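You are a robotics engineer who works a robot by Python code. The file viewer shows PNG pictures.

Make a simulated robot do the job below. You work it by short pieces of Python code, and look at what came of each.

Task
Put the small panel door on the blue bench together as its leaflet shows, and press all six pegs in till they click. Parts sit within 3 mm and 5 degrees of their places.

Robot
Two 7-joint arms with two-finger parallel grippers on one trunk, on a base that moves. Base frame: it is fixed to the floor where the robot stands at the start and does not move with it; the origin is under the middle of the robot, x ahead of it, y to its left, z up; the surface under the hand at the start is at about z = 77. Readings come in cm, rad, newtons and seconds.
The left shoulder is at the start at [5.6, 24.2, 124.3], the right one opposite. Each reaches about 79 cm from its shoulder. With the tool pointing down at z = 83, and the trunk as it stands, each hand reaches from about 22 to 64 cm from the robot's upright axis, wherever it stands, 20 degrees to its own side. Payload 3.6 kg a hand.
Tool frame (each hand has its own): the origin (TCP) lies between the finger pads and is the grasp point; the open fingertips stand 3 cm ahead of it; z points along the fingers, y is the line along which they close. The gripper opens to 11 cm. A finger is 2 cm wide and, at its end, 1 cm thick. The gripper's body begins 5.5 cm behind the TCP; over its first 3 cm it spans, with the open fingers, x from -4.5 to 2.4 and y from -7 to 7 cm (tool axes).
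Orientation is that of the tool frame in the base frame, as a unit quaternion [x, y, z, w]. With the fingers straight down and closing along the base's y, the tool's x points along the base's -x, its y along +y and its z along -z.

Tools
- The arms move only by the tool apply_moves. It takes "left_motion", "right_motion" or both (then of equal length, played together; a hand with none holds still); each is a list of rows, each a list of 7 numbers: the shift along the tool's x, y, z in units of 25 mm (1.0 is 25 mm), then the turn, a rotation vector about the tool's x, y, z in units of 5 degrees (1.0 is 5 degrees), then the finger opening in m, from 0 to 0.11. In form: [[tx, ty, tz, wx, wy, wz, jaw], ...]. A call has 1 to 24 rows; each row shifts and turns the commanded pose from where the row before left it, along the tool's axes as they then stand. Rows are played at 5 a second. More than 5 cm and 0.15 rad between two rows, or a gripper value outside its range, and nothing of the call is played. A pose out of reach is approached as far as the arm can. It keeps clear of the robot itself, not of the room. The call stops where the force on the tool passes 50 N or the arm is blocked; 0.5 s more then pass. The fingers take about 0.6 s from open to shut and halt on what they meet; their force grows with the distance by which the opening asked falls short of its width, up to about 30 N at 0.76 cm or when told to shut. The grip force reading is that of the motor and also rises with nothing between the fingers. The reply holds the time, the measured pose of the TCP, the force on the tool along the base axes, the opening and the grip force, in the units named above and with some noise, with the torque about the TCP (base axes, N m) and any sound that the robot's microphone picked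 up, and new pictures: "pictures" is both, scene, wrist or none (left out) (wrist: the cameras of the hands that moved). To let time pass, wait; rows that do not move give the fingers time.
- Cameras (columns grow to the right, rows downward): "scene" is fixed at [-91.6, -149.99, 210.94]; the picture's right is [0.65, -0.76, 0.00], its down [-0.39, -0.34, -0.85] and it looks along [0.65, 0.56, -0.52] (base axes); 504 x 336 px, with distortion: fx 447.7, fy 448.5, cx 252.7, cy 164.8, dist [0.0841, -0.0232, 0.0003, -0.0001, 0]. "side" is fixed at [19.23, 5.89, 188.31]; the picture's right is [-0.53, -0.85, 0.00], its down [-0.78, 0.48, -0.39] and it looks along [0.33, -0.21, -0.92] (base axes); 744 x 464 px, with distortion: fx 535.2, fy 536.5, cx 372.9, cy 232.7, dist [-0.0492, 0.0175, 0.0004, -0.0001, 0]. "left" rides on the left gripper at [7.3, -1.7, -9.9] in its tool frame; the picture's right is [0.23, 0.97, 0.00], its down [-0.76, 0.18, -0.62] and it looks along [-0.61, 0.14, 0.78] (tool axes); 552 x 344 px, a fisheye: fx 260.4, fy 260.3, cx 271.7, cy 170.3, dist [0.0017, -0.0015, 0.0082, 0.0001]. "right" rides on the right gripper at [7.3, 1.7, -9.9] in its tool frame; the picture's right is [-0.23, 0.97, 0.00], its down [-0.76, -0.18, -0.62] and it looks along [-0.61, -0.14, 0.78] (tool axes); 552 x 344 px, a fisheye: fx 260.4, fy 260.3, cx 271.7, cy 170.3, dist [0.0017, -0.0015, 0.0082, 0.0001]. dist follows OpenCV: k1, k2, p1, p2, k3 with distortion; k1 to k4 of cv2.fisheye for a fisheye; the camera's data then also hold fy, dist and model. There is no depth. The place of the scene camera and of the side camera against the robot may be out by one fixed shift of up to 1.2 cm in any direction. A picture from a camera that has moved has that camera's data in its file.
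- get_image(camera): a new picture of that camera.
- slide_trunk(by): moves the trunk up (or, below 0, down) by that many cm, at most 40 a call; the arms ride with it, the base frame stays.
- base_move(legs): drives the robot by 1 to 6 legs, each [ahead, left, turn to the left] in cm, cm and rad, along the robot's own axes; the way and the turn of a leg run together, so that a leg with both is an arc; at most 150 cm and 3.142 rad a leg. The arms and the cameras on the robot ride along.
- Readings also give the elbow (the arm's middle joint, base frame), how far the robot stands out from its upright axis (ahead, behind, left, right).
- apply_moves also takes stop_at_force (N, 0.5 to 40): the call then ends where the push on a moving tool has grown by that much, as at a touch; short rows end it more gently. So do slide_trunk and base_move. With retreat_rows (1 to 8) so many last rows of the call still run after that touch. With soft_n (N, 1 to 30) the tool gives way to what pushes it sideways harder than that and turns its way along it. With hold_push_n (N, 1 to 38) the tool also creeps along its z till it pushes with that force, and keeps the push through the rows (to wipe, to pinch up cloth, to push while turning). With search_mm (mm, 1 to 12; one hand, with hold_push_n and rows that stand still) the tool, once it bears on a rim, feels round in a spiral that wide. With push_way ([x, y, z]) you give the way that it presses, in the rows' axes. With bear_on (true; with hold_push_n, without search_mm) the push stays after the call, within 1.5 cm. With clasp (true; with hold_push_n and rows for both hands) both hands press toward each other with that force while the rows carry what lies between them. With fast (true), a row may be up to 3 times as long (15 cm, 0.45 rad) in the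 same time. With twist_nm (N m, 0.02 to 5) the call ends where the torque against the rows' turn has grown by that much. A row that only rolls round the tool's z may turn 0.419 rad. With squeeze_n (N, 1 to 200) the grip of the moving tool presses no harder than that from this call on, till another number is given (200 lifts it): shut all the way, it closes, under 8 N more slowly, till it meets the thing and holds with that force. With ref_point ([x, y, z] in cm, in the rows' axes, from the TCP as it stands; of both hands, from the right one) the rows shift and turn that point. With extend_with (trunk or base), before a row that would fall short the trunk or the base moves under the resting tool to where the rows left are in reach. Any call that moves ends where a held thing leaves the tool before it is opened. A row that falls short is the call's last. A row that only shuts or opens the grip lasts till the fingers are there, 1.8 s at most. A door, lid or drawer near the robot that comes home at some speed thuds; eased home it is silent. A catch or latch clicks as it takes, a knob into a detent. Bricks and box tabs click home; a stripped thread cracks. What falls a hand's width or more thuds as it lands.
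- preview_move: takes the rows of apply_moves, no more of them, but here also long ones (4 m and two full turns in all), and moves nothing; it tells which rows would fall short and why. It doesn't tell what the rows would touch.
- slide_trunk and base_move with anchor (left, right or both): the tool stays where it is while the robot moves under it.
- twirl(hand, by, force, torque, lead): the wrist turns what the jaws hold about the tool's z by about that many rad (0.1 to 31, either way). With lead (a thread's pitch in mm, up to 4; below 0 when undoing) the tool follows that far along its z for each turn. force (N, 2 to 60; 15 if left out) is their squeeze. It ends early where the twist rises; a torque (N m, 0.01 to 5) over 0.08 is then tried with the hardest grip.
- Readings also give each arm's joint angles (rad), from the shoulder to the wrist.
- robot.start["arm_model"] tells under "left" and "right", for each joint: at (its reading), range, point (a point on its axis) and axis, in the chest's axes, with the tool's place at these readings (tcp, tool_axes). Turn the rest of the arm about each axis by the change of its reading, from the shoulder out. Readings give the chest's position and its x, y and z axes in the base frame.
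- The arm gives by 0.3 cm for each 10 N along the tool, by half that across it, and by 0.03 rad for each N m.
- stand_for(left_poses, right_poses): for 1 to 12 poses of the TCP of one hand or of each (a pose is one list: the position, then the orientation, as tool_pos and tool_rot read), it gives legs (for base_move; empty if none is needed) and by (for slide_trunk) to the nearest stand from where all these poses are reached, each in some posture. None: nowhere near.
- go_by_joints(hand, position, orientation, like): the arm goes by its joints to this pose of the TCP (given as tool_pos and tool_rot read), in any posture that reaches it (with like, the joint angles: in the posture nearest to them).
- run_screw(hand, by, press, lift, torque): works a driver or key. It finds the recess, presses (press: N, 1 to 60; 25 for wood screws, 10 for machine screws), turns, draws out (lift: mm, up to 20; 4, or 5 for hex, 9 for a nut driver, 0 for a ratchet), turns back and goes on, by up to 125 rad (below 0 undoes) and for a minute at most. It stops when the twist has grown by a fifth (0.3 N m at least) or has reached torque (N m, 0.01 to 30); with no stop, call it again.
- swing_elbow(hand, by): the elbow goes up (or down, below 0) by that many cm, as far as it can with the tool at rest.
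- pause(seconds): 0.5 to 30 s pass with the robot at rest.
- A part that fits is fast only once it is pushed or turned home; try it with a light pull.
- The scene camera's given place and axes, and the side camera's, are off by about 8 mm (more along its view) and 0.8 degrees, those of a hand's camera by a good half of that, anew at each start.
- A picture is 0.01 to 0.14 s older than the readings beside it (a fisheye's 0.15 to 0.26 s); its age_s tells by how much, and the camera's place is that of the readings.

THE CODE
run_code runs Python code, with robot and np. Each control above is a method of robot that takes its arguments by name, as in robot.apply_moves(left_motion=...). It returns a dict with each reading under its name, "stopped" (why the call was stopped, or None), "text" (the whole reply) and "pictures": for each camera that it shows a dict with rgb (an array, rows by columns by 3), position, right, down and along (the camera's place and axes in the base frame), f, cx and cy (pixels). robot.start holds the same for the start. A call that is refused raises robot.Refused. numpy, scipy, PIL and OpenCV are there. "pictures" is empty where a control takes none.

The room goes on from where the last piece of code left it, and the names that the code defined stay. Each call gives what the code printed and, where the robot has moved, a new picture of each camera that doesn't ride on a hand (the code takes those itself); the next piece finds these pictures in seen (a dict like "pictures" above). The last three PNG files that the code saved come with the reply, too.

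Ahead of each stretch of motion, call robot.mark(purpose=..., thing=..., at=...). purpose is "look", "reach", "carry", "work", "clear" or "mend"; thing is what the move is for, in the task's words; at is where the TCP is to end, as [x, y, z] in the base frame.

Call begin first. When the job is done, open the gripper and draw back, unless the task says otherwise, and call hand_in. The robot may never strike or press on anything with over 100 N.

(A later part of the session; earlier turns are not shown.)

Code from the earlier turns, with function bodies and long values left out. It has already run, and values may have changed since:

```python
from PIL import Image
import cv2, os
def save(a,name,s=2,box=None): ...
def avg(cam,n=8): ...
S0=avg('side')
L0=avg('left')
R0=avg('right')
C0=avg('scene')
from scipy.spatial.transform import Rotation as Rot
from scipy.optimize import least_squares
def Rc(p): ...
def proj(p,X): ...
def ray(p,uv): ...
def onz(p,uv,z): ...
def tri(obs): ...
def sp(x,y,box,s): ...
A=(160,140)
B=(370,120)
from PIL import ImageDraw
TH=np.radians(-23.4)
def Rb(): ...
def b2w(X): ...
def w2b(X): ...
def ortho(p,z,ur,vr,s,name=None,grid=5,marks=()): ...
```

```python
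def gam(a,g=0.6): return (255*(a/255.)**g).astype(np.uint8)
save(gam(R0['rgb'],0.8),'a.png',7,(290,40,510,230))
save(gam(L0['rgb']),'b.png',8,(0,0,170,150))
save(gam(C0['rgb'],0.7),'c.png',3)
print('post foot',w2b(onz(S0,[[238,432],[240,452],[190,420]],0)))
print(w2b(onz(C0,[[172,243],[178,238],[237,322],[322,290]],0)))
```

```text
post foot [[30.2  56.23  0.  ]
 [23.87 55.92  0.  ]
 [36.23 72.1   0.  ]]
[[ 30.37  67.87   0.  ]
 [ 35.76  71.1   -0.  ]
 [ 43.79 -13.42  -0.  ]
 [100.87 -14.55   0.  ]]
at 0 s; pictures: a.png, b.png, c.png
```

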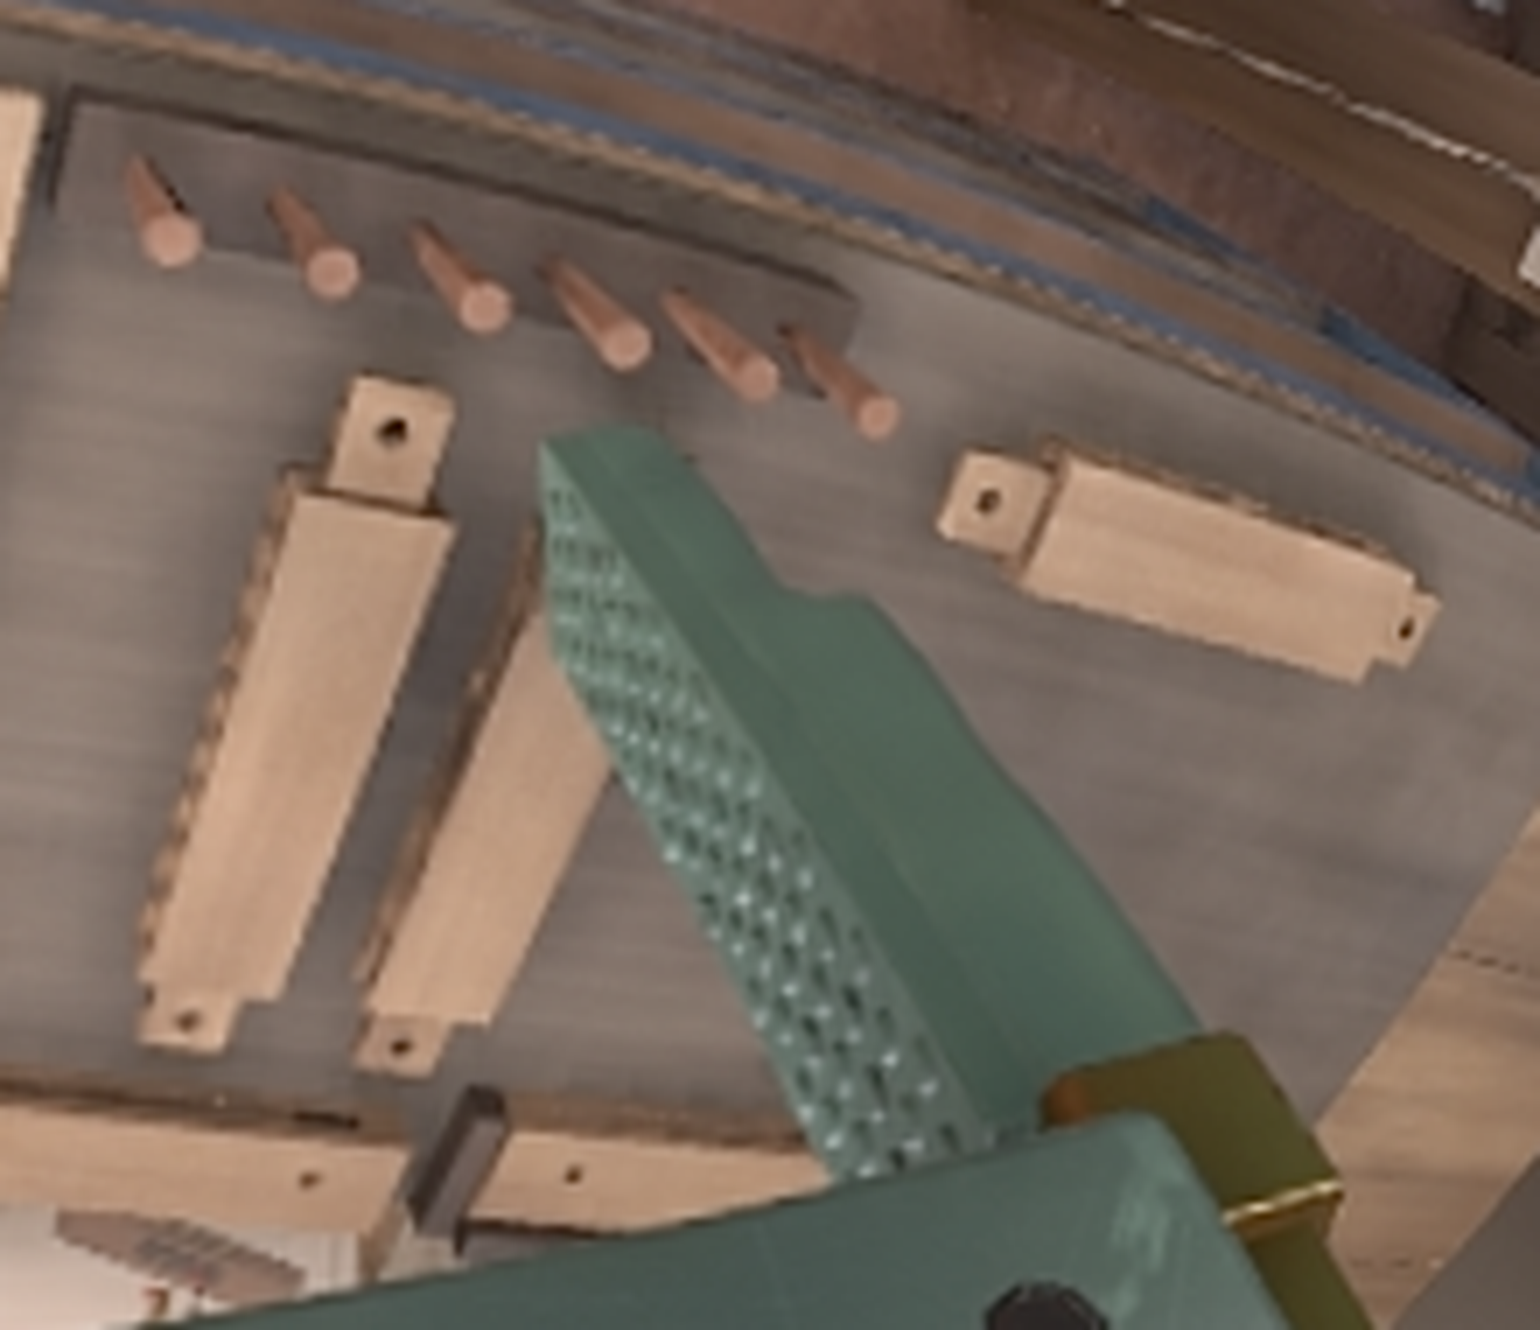

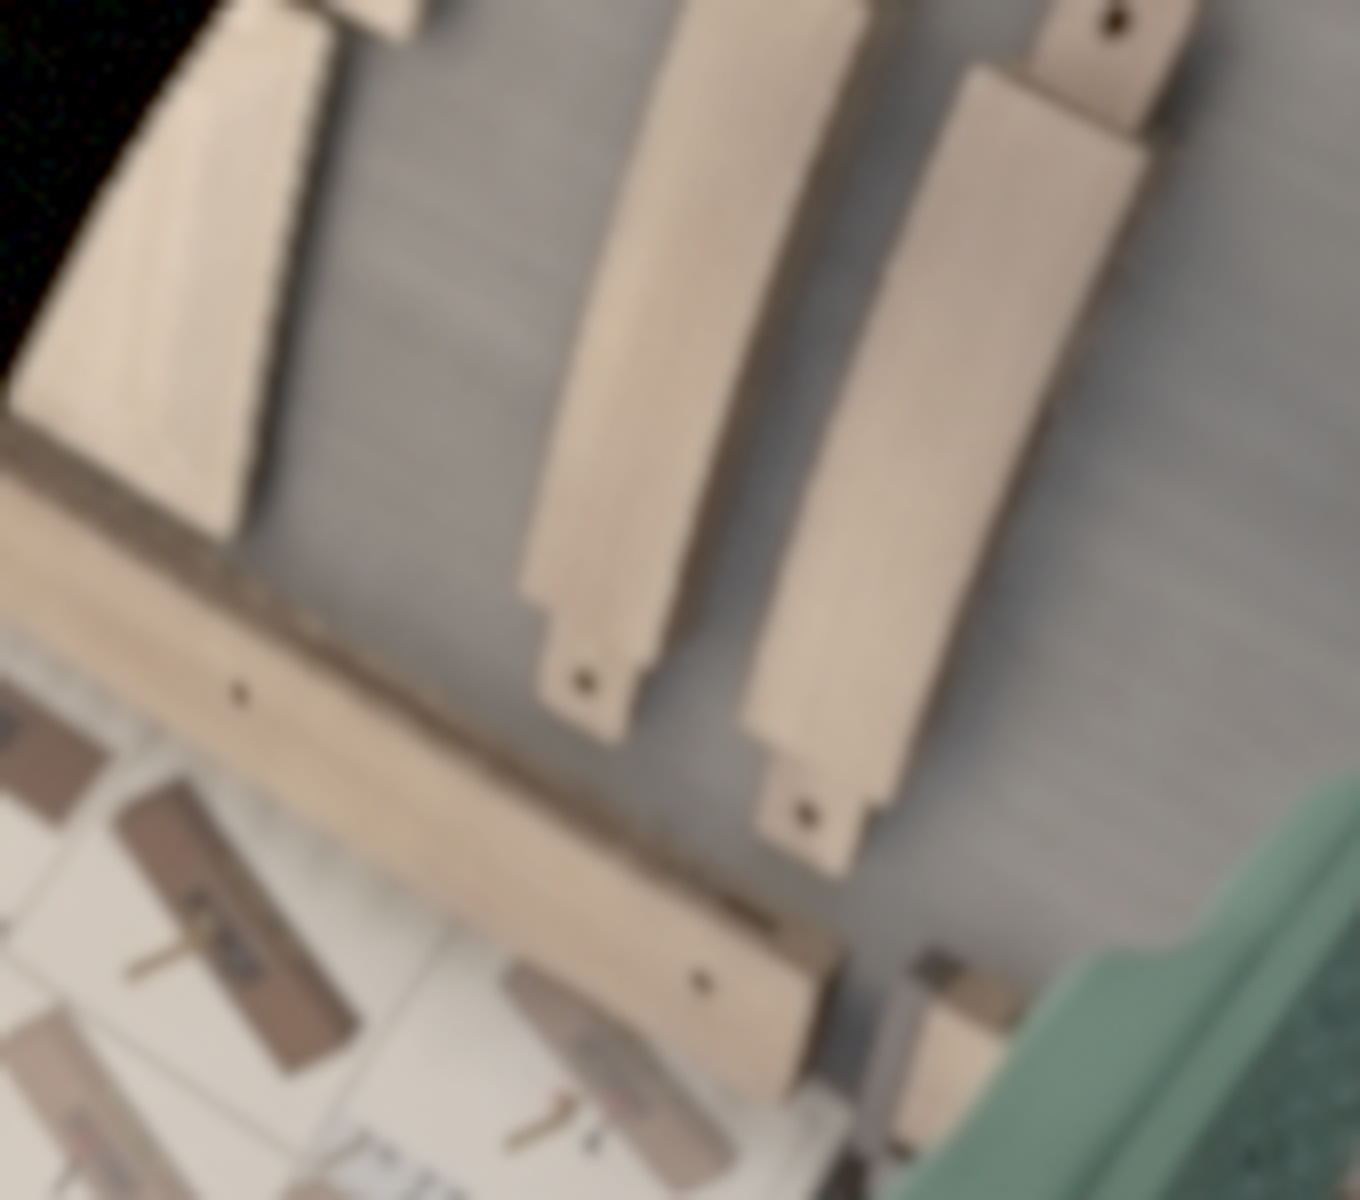

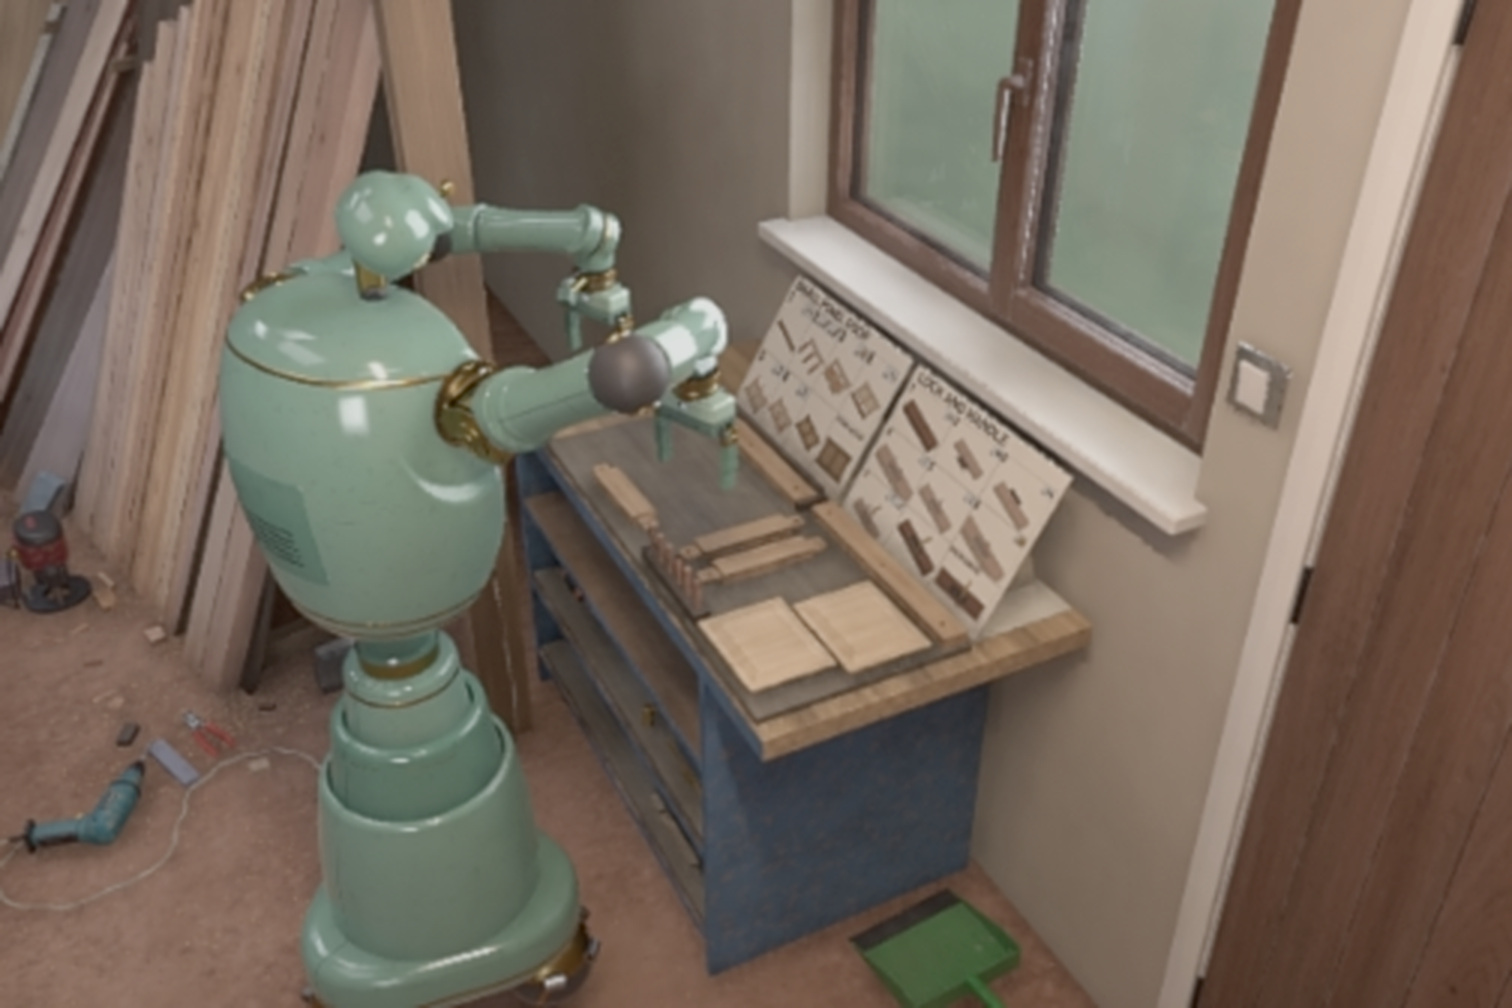

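```python
for p in (S0,C0,L0,R0): print(w2b(p['position']))
def G(p,g=0.6): q=dict(p); q['rgb']=gam(p['rgb'],g); return q
ortho(G(C0),0,(-60,110),(-80,120),6,'a.png',grid=10)
ortho(G(S0),0,(-60,110),(-80,120),6,'b.png',grid=10)
ortho(G(L0),0,(-60,110),(-80,120),6,'c.png',grid=10);
# leaflet / sill
for n,a,b in [('leafL top left',sp(45,195,(145,20),6),sp(672,85,(170,80),7)),('leafL top right',sp(1282,55,(145,20),6),sp(942,275,(170,80),7)),('leafR top right',(566,8),sp(1312,552,(170,80),7)),('sill corner',(48,49),(759/3,224/3)),('bench corner',sp(1492,1003,B,6),sp(592,1165,(170,80),7)),('mat corner',sp(1425,997,B,6),sp(578,1118,(170,80),7)),('panel corner',sp(1317,968,B,6),sp(568,1052,(170,80),7))]:
    X,e=tri([(S0,a),(C0,b)]); print(n,w2b(X),e)
```

```text
[ 15.31  13.04 188.31]
[ -24.5  -174.03  210.94]
[ 37.76  16.79 120.86]
[ 33.82 -24.99 123.5 ]
leafL top left [ 89.86  43.59 111.29] [array([-0.2, -0.3]), array([-0. ,  0.1])]
leafL top right [ 91.93   4.72 109.64] [array([-0.2, -3.3]), array([-0.8,  0.9])]
leafR top right [ 93.35 -38.06 107.98] [array([ 0.3, -3.7]), array([-1.1,  1.2])]
sill corner [ 89.66  60.43 115.86] [array([-0.6, -2.4]), array([-0.4,  0.5])]
bench corner [ 40.5  -42.75  81.36] [array([-0. ,  1.6]), array([ 0.7, -0.3])]
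mat corner [ 40.85 -39.85  82.64] [array([-0. ,  1.1]), array([ 0.5, -0.2])]
panel corner [ 42.1  -35.68  84.26] [array([-0. ,  0.7]), array([ 0.3, -0.1])]
at 0 s; pictures: a.png, b.png, c.png
```

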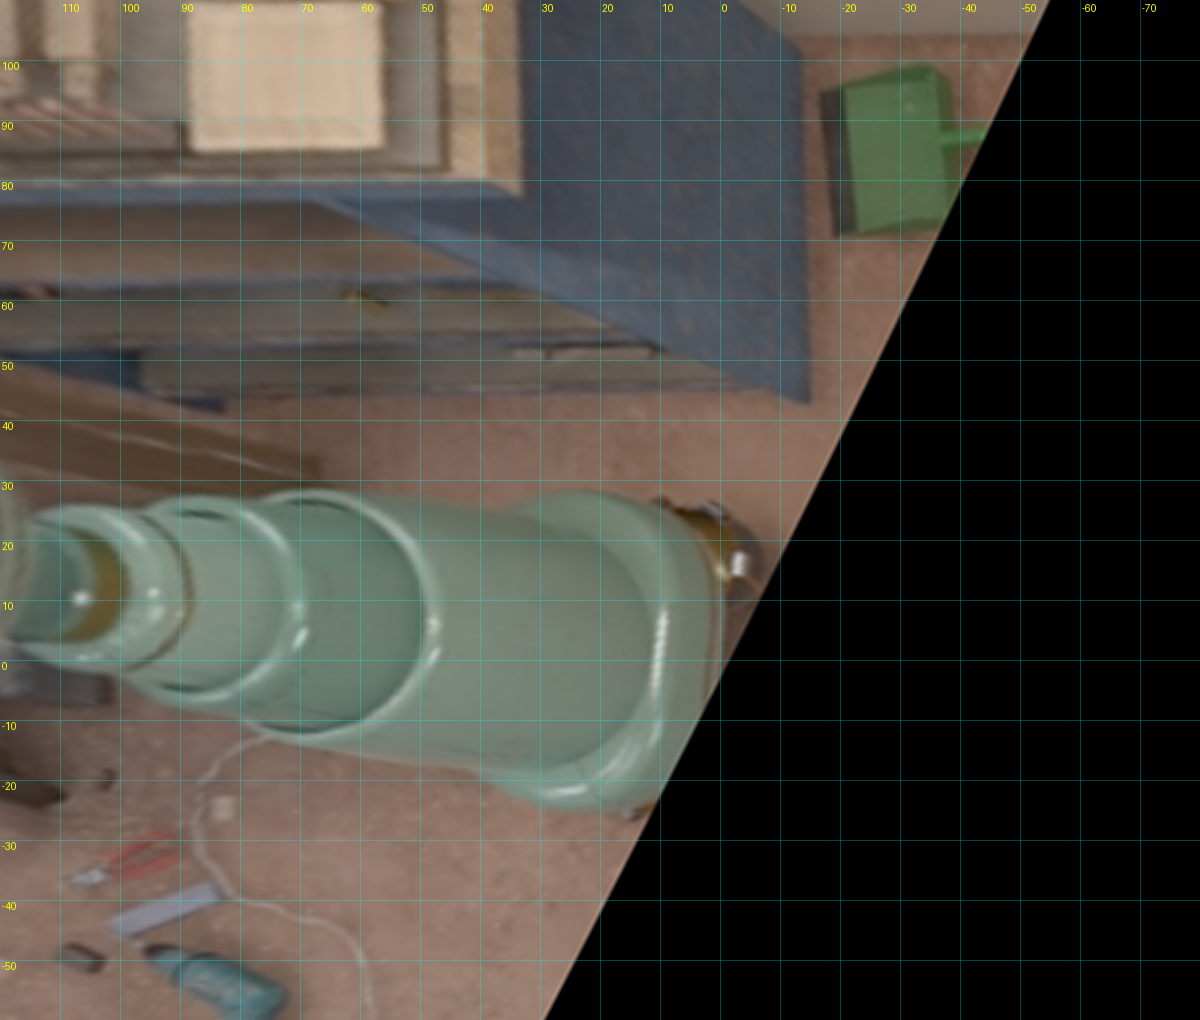

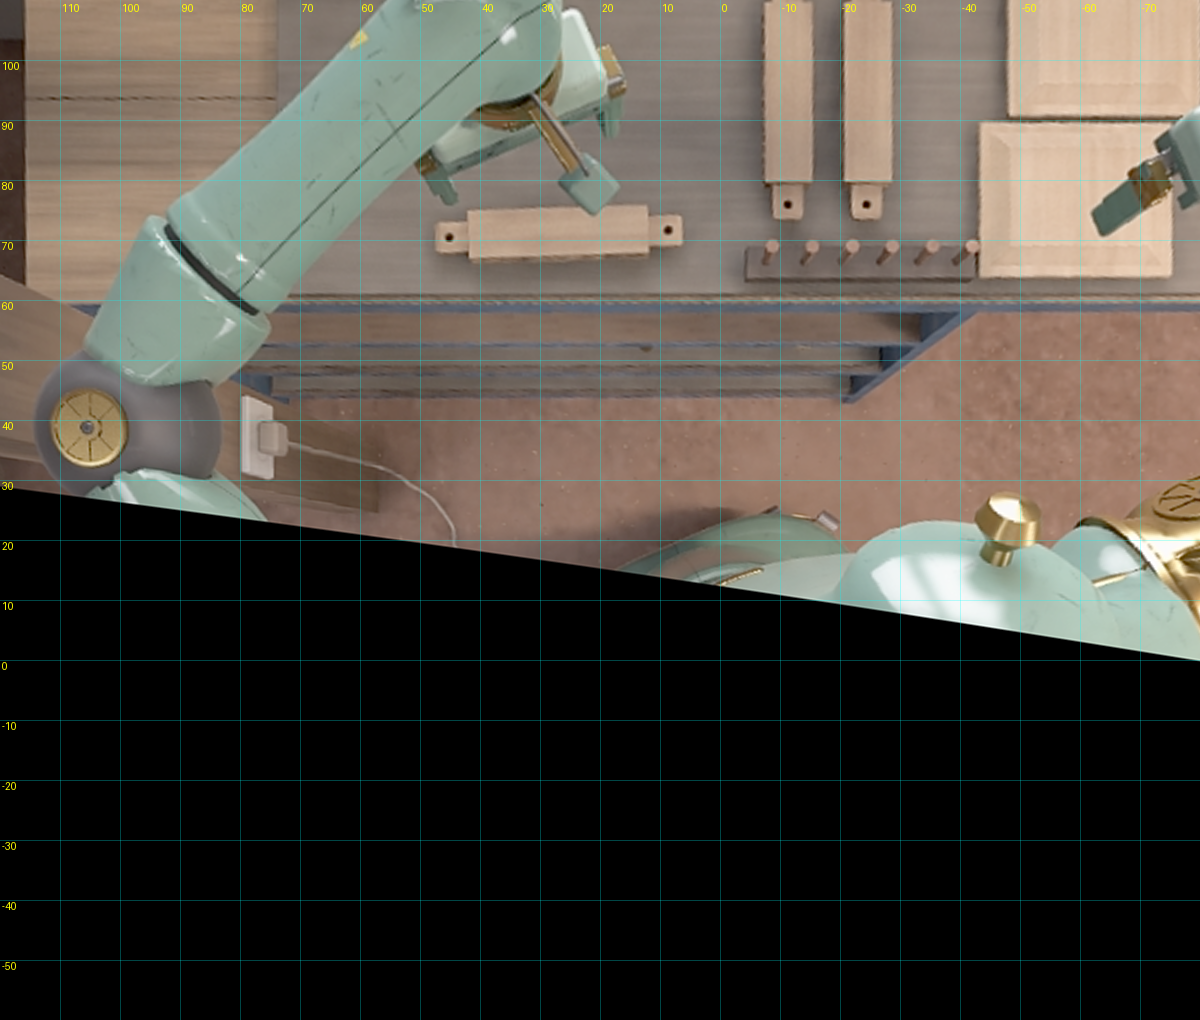

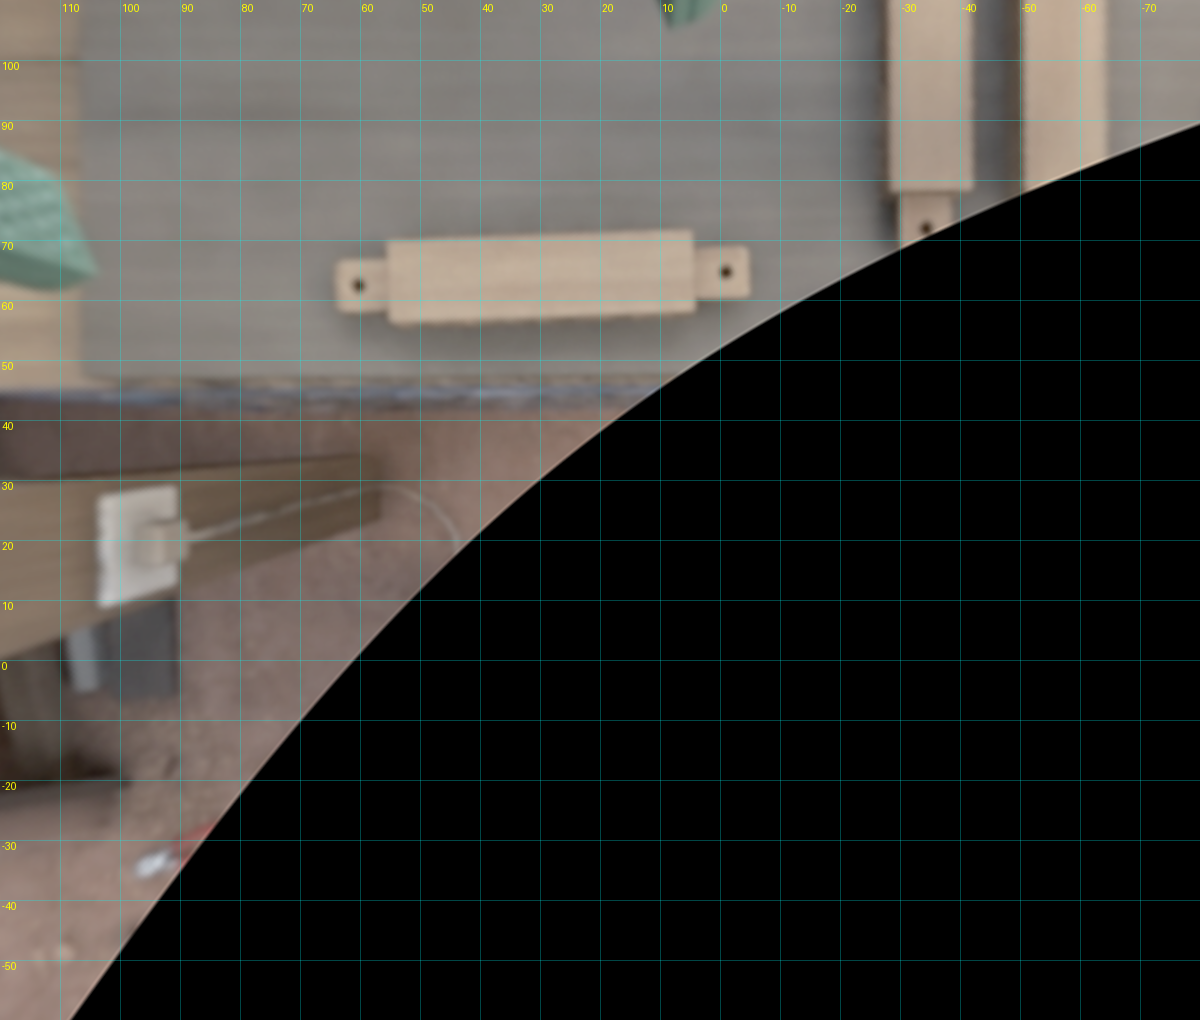

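```python
def Rdown(yaw_deg,tilt=(0,0)):
    # yaw in bench frame; yaw 0: fingers close along bench v, camera on the robot's side
    R=Rot.from_euler('z',TH)*Rot.from_rotvec(np.radians([tilt[0],tilt[1],0]))*Rot.from_euler('z',np.radians(yaw_deg))*Rot.from_quat([0,1,0,0])
    return R
def pose(u,v,z,yaw,tilt=(0,0)): return list(b2w([u,v,z]))+list(Rdown(yaw,tilt).as_quat())
for L,R in [([pose(75.5,44,84,0),pose(47,21,81,90)],None),([pose(75.5,44,84,0),pose(47,21,81,-90)],[pose(77,-20,81,90),pose(60,-8,81,0)]),([pose(66,-21,81,0)],[pose(66,-42,81,0)]),([pose(54,35,81,0)],[pose(34,35,81,0)])]:
    kw={}
    if L: kw['left_poses']=L
    if R: kw['right_poses']=R
    print(robot.stand_for(**kw))
r=robot.preview_move(left_motion=[[0,0,8,0,0,0,0.11]]); print(r)
```

```text
{'stopped': None, 'text': 'legs: [[22.5, 15.0, 0.0], [0.0, 0.0, -0.524]]\nby: -20.0', 'legs': [[22.5, 15.0, 0.0], [0.0, 0.0, -0.524]], 'by': -20.0, 'pictures': {}}
{'stopped': None, 'text': 'legs: [[15.0, 7.5, 0.0], [0.0, 0.0, -0.262]]\nby: -30.0', 'legs': [[15.0, 7.5, 0.0], [0.0, 0.0, -0.262]], 'by': -30.0, 'pictures': {}}
{'stopped': None, 'text': 'legs: [[7.5, -15.0, 0.0], [0.0, 0.0, -0.524]]\nby: -30.0', 'legs': [[7.5, -15.0, 0.0], [0.0, 0.0, -0.524]], 'by': -30.0, 'pictures': {}}
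{'stopped': None, 'text': 'legs: [[7.5, 7.5, 0.0]]\nby: -20.0', 'legs': [[7.5, 7.5, 0.0]], 'by': -20.0, 'pictures': {}}
{'stopped': None, 'text': 'every row is in reach', 'every row is in reach': '', 'pictures': {}}
at 0 s; pictures: scene, side
```

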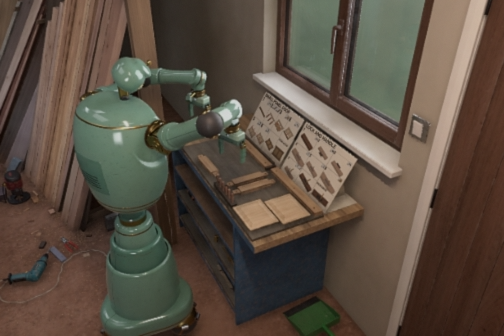

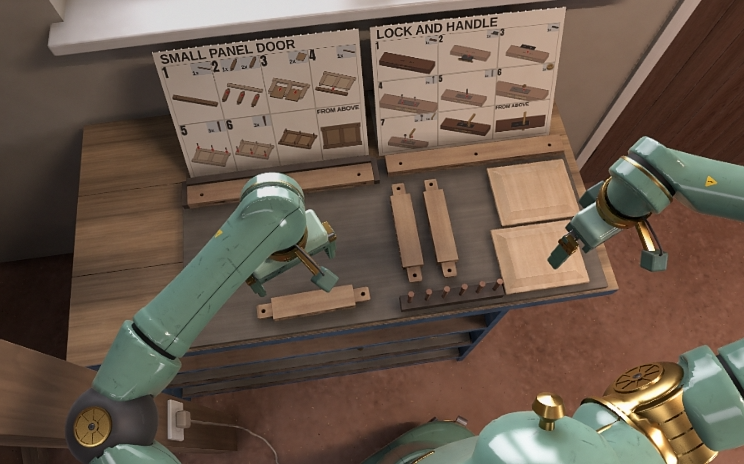

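```python
def blob(p,uv,r=3,dark=True,it=3):
    g=p['rgb'].astype(float).mean(2); uv=np.array(uv,float)
    x0,y0=np.round(uv).astype(int); R=int(np.ceil(r))
    w=g[max(y0-R,0):y0+R+1,max(x0-R,0):x0+R+1]
    w=cv2.GaussianBlur(w,(0,0),max(0.7,r/4))
    iy,ix=np.unravel_index(np.argmin(w) if dark else np.argmax(w),w.shape); uv=np.array([max(x0-R,0)+ix,max(y0-R,0)+iy],float)
    Y,X=np.mgrid[:g.shape[0],:g.shape[1]]
    for i in range(it):
        d=np.hypot(X-uv[0],Y-uv[1]); bg=np.median(g[(d>r)&(d<r+1.5)])
        w=(bg-g if dark else g-bg)*(d<=r); w=np.clip(w-0.2*w.max(),0,None)
        uv=np.array([(w*X).sum(),(w*Y).sum()])/w.sum()
    return uv
def o2p(p,x,y,z=79.5,ur=90,vr=55,s=15): return proj(p,b2w([ur-(y+.5)/s,vr-(x+.5)/s,z]))
S0['cam']='side';L0['cam']='left';R0['cam']='right'
OBS=[]
for p,d in [(S0,dict(h1=(167,203),h3=(712,203),s2a=(863,181),s2b=(1135,181),s2c=(1406,182),Aa=(840,278),Ab=(840,595),Ba=(954,278),Bb=(954,595),Ca=(351,642),Cb=(667,632))),
            (L0,dict(h2=(437,217),s2a=(860,194),s2b=(1131,193),Aa=(834,293),Ab=(835,608),Ba=(947,293),Ca=(350,657),Cb=(664,645))),
            (R0,dict(h3=(690,214),s2a=(843,189),s2b=(1118,184),s2c=(1394,178),Aa=(828,290),Ba=(943,288),Bb=(947,605),Ca=(343,662),Cb=(659,648)))]:
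    for n,xy in d.items():
        a=o2p(p,*xy); b=blob(p,a,2.8); OBS.append((p,n,b)); 
def corr(p,c):
    q=dict(p); R=Rc(p); U,_,Vt=np.linalg.svd(R); R=U@Vt
    q['position']=p['position']+c[:3]@R
    R2=Rot.from_rotvec(c[3:6]).as_matrix()@R
    q['right'],q['down'],q['along']=R2; return q
CAMS=['side','left','right']; CAL={c:np.zeros(6) for c in CAMS}
def K(p): return corr(p,CAL[p['cam']])
def BA(OBS,cons=None,show=True,sig=0.3):
    names=sorted({n for _,n,_ in OBS}); X0=[]
    for n in names:
        p,_,uv=[o for o in OBS if o[1]==n][0]; X0.append(w2b(onz(K(p),uv,80)))
    X0=np.array(X0)
    views={}
    for p,n,uv in OBS: views.setdefault(id(p),[p,[],[]]); views[id(p)][1].append(names.index(n)); views[id(p)][2].append(uv)
    def f(x,det=False):
        X=x[18:].reshape(-1,3); r=[]
        for p,idx,uvs in views.values():
            i=CAMS.index(p['cam']); e=proj(corr(p,x[6*i:6*i+6]),b2w(X[idx]))-np.array(uvs)
            if det: print(p['cam'],len(idx),'rms %.2f max %.2f %s'%(np.sqrt((e**2).mean()),np.abs(e).max(),names[idx[np.abs(e).max(1).argmax()]]))
            r.append(e.ravel()/p.get('sig',sig))
        for i,c in enumerate(CAMS):
            r.append(x[6*i:6*i+3]/(0.9 if c=='side' else 0.3)); r.append(x[6*i+3:6*i+6]/np.radians(0.6 if c=='side' else 0.35))
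        r.append((X[:,2]-80)/10)
        if cons: r.append(np.array(cons(dict(zip(names,X)))))
        return np.concatenate(r)
    s=least_squares(f,np.r_[np.concatenate([CAL[c] for c in CAMS]),X0.ravel()],loss='soft_l1',f_scale=2,x_scale='jac')
    for i,c in enumerate(CAMS): CAL[c]=s.x[6*i:6*i+6].copy()
    X=dict(zip(names,s.x[18:].reshape(-1,3)))
    if show:
        f(s.x,True)
        sd=np.sqrt(np.diag(np.linalg.inv(s.jac.T@s.jac)))
        for i,c in enumerate(CAMS): print(c,CAL[c][:3],np.degrees(CAL[c][3:]),'sd',sd[6*i:6*i+3],np.degrees(sd[6*i+3:6*i+6]))
        for j,n in enumerate(names): print(n,X[n],sd[18+3*j:21+3*j])
    return X
def cons(X):
    r=[]
    for grp in (['h1','h2','h3','s2a','s2b','s2c'],['Aa','Ab','Ba','Bb','Ca','Cb']):
        z=np.array([X[n][2] for n in grp]); r+=list((z-z.mean())/0.02)
    r+=list((X['h1']+X['h3']-2*X['h2'])/0.03)+list((X['s2a']+X['s2c']-2*X['s2b'])/0.03)
    return r
X=BA(OBS,cons)
```

```text
side 11 rms 0.06 max 0.16 Ab
left 8 rms 0.07 max 0.17 h2
right 9 rms 0.05 max 0.12 s2c
side [-0.3   0.65  0.13] [ 0.04 -0.12  0.47] sd [0.52 0.61 0.62] [0.31 0.27 0.25]
left [ 0.01  0.15 -0.18] [-0.09  0.03  0.26] sd [0.25 0.26 0.26] [0.25 0.22 0.23]
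right [-0.06 -0.08  0.18] [ 0.05  0.2  -0.29] sd [0.27 0.26 0.24] [0.22 0.21 0.21]
Aa [70.57 -0.73 79.71] [0.44 0.28 0.48]
Ab [49.54 -0.88 79.7 ] [0.3  0.25 0.48]
Ba [70.62 -8.28 79.7 ] [0.44 0.28 0.48]
Bb [49.64 -8.42 79.71] [0.3  0.25 0.48]
Ca [46.16 31.52 79.71] [0.32 0.4  0.48]
Cb [47.02 10.58 79.71] [0.3  0.28 0.48]
h1 [74.7  43.67 80.44] [0.53 0.52 0.49]
h2 [74.84 25.74 80.44] [0.49 0.4  0.49]
h3 [74.98  7.83 80.44] [0.48 0.31 0.49]
s2a [76.57 -2.1  80.44] [0.49 0.29 0.49]
s2b [ 76.75 -20.    80.44] [0.49 0.33 0.49]
s2c [ 76.93 -37.91  80.44] [0.52 0.44 0.49]
at 0 s; pictures: none, as the robot has not moved
```

```python
TH=np.radians(-22.9)
X=BA(OBS,cons,show=False); print({k:np.round(v,2) for k,v in X.items()})
ST=dict(robot.start); AM=robot.start['arm_model']; LOG=[]
def fk(h,q,ch=None):
    m=AM[h]; R=np.eye(3); t=np.zeros(3); pts=[]; axs=[]
    for i in range(7):
        a=np.array(m['axis'][i]); a/=np.linalg.norm(a); p=np.array(m['point'][i])
        pts.append(R@p+t); axs.append(R@a)
        Ri=Rot.from_rotvec(a*(q[i]-m['at'][i])).as_matrix()
        t=R@(p-Ri@p)+t; R=R@Ri
    T=R@np.array(m['tcp'])+t; RT=R@np.array(m['tool_axes']).T
    cp,cR=ch if ch else (np.array(ST['chest position']),np.array(ST['chest axes']).T)
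    return cR@T+cp, Rot.from_matrix(cR@RT), np.array(pts)@cR.T+cp, np.array(axs)@cR.T
def chest(u,v,hd,z=124.49,pitch=0.1007):
    Rz=Rot.from_euler('z',TH+np.radians(hd)); return b2w([u,v,z])+Rz.apply([3.6,0,0]),(Rz*Rot.from_euler('y',pitch)).as_matrix()
def ik(h,q,p,R,ch=None,n=25):
    q=np.array(q,float); rg=np.array(AM[h]['range'])
    for i in range(n):
        T,RT,pts,axs=fk(h,q,ch); e=np.r_[(p-T)/100,(R*RT.inv()).as_rotvec()*0.3]
        if np.linalg.norm(e)<1e-4: break
        J=np.vstack([np.cross(axs,(T-pts)/100).T,axs.T*0.3])
        dq=J.T@np.linalg.solve(J@J.T+1e-4*np.eye(6),e); dq*=min(1,0.3/np.abs(dq).max())
        q=np.clip(q+dq,rg[:,0],rg[:,1])
    return q,np.linalg.norm(e)*100,w2b(pts[3])
def cur(h): return np.array(ST[h+'_tool_pos']),Rot.from_quat(ST[h+'_tool_rot'])
def yawof(R):
    x=w2b(R.apply([-1,0,0])); return np.degrees(np.arctan2(x[1],x[0]))
def show(hs=('left','right')):
    for h in hs:
        p,R=cur(h); z=w2b(R.apply([0,0,1]))
        print(h,'pos',w2b(p),'yaw %.2f lean'%yawof(R),np.degrees(z[:2]),'F',w2b(ST[h+'_contact_force']),'T',w2b(ST[h+'_ft_torque']),'open',ST[h+'_opening'],'gf',ST[h+'_grasp_force'],'\n   elbow',w2b(ST[h+'_elbow']),'q',np.array(ST[h+'_joint angles']))
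KNOWN=set(robot.start.keys())
def upd(r,hs=('left','right'),quiet=False):
    ST.update({k:v for k,v in r.items() if k in KNOWN}); LOG.append({k:v for k,v in r.items() if k!='pictures'})
    ex={k:v for k,v in r.items() if k not in KNOWN}
    if not quiet or r['stopped']:
        print('t',r.get('time'),'stopped:',r['stopped'],ex); show(hs)
    return r
def body():
    x,y,hd=ST['robot x, y, heading']; print('base',w2b([x,y,0])[:2],'hd %.1f'%np.degrees(hd-TH),'chest',w2b(ST['chest position']),'pitch %.3f'%-ST['chest axes'][0][2],ST['stands out'],ST['trunk travel left (down, up)'])
JAW={'left':0.11,'right':0.11}
def plan(h,wps,step=3.5,rstep=7.5,rnd=3.0,n=None,start=None):
    # wps: (u,v,z,yaw,jaw[,tilt_u,tilt_v]) in bench frame; yaw is unwrapped from the first (nearest unless start given)
    if start is None:
        p,R=cur(h); z=w2b(R.apply([0,0,1])); tl=np.cross([0,0,-1],z); s=np.linalg.norm(tl); tl=tl/max(s,1e-9)*np.arcsin(s)
        y0=yawof(Rot.from_rotvec(-b2w(tl))*R); y0+=360*np.round((YAW[h]-y0)/360)
        start=list(w2b(p))+[y0,JAW[h]]+list(np.degrees(tl[:2]))
    W=np.array([list(w)+[0]*(7-len(w)) for w in [start]+list(wps)],float)
    d=np.diff(W,axis=0); c=np.maximum(np.maximum(np.linalg.norm(d[:,:3],axis=1)/step,np.linalg.norm(d[:,[3,5,6]],axis=1)/rstep),1e-3)
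    s=np.r_[0,np.cumsum(c)]; L=s[-1]; w=min(rnd/step,c[0],c[-1])
    def lin(t):
        i=np.clip(np.searchsorted(s,t)-1,0,len(c)-1); return W[i]+d[i]*((t-s[i])/c[i])[:,None]
    N=n or max(int(np.ceil(L+min(2,2*L))),1); k=np.arange(N)+.5
    vel=np.minimum(1,np.minimum(k,N-k)/2.); ts=np.cumsum(vel)/vel.sum()*L
    out=np.array([lin(t+np.linspace(-w,w,21)).mean(0) for t in ts]); out[-1]=W[-1]; out[:,4]=np.clip(out[:,4],0,0.11)
    return out
def rows_from(h,path,start=None):
    p,R=start or cur(h); rows=[]
    for w in path:
        p1=b2w(w[:3]); R1=Rdown(w[3],w[5:7])
        rows.append([float(x) for x in list(R.inv().apply(p1-p)/2.5)+list(np.degrees((R.inv()*R1).as_rotvec())/5)+[w[4]]]); p,R=p1,R1
    return rows
def postd(e): return np.hypot(max(24-e[0],e[0]-35,0),max(56.5-e[1],0))
def sim(h,path,q=None,ch=None,every=3,pr=True):
    q=np.array(ST[h+'_joint angles']) if q is None else q
    for i,w in enumerate(path):
        q,e,el=ik(h,q,b2w(w[:3]),Rdown(w[3],w[5:7]),ch)
        if pr and (i%every==every-1 or i==len(path)-1): print(i,w[:4],'q',q,'err %.2f'%e,'elbow',el,'post %.0f'%postd(el))
    return q
YAW={'left':23.,'right':23.}
def play(paths,quiet=False,**kw):
    rows={h:rows_from(h,p) for h,p in paths.items()}; N=len(next(iter(rows.values()))); k=int(np.ceil(N/24)); m=int(np.ceil(N/k))
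    for i in range(0,N,m):
        r=robot.apply_moves(**{h+'_motion':rw[i:i+m] for h,rw in rows.items()},**kw)
        for h,p in paths.items(): w=p[min(i+m,N)-1]; JAW[h]=float(w[4]); YAW[h]=w[3]
        upd(r,tuple(paths),quiet or i+m<N)
        if r['stopped']: break
    return r
def go(h,wps,step=3.5,rstep=7.5,rnd=3.0,n=None,**kw): return play({h:plan(h,wps,step,rstep,rnd,n)},**kw)
def prev(paths): print(robot.preview_move(**{h+'_motion':rows_from(h,p if len(p)<=24 else p[::-1][::2][::-1]) for h,p in paths.items()})['text'])
def mark(pu,th,at): robot.mark(purpose=pu,thing=th,at=[float(x) for x in b2w(at[:3])])
def pic(c,n=6): p=avg(c,n); p['cam']=c; return p
for h in ('left','right'):
    T,R,pts,_=fk(h,ST[h+'_joint angles']); print(T,R.as_quat(),pts[3])
pa=plan('left',[(46.6,21,90,91.8,0.08),(46.6,21,81,91.8,0.08)]); sim('left',pa); prev({'left':pa})
ortho(K(S0),80.4,(38,84),(-15,50),22,'a.png',grid=2)
ortho(K(S0),79.5,(38,84),(-45,5),28,'b.png',grid=2)
ortho(K(R0),79.5,(38,84),(-45,5),28,'c.png',grid=2);
```

```text
{'Aa': array([70.56, -1.34, 79.71]), 'Ab': array([49.53, -1.31, 79.7 ]), 'Ba': array([70.55, -8.9 , 79.7 ]), 'Bb': array([49.57, -8.86, 79.71]), 'Ca': array([46.44, 31.11, 79.71]), 'Cb': array([47.11, 10.17, 79.71]), 'h1': array([75.08, 43.01, 80.44]), 'h2': array([75.07, 25.09, 80.44]), 'h3': array([75.05,  7.17, 80.44]), 's2a': array([76.55, -2.77, 80.44]), 's2b': array([ 76.58, -20.67,  80.44]), 's2c': array([ 76.6 , -38.58,  80.44])}
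[ 48.46   2.14 110.99] [-0.  1. -0. -0.] [ 36.56  28.34 126.85]
[ 28.36 -38.04 113.64] [0. 1. 0. 0.] [  3.61 -50.95 140.39]
2 [ 44.44  20.86 106.52  37.6 ] q [ 1.68  0.22 -1.55  1.45  2.21 -1.95  2.12] err 0.00 elbow [ 22.87  40.16 124.73] post 16
5 [45.32 20.92 99.8  59.64] q [ 1.59  0.19 -1.63  1.38  2.06 -1.79  2.39] err 0.00 elbow [ 23.17  39.37 121.52] post 17
8 [46.2  20.97 93.08 81.69] q [ 1.49  0.14 -1.7   1.25  1.93 -1.64  2.66] err 0.00 elbow [ 23.44  37.79 118.18] post 19
11 [46.6  21.   84.43 91.8 ] q [ 1.33  0.06 -1.74  1.03  1.78 -1.47  2.67] err 0.00 elbow [ 23.18  34.85 113.3 ] post 22
13 [46.6 21.  81.  91.8] q [ 1.26  0.01 -1.74  0.91  1.74 -1.41  2.58] err 0.00 elbow [ 22.92  33.16 111.36] post 23
every row is in reach
at 0 s; pictures: scene, side, a.png, b.png, c.png
```

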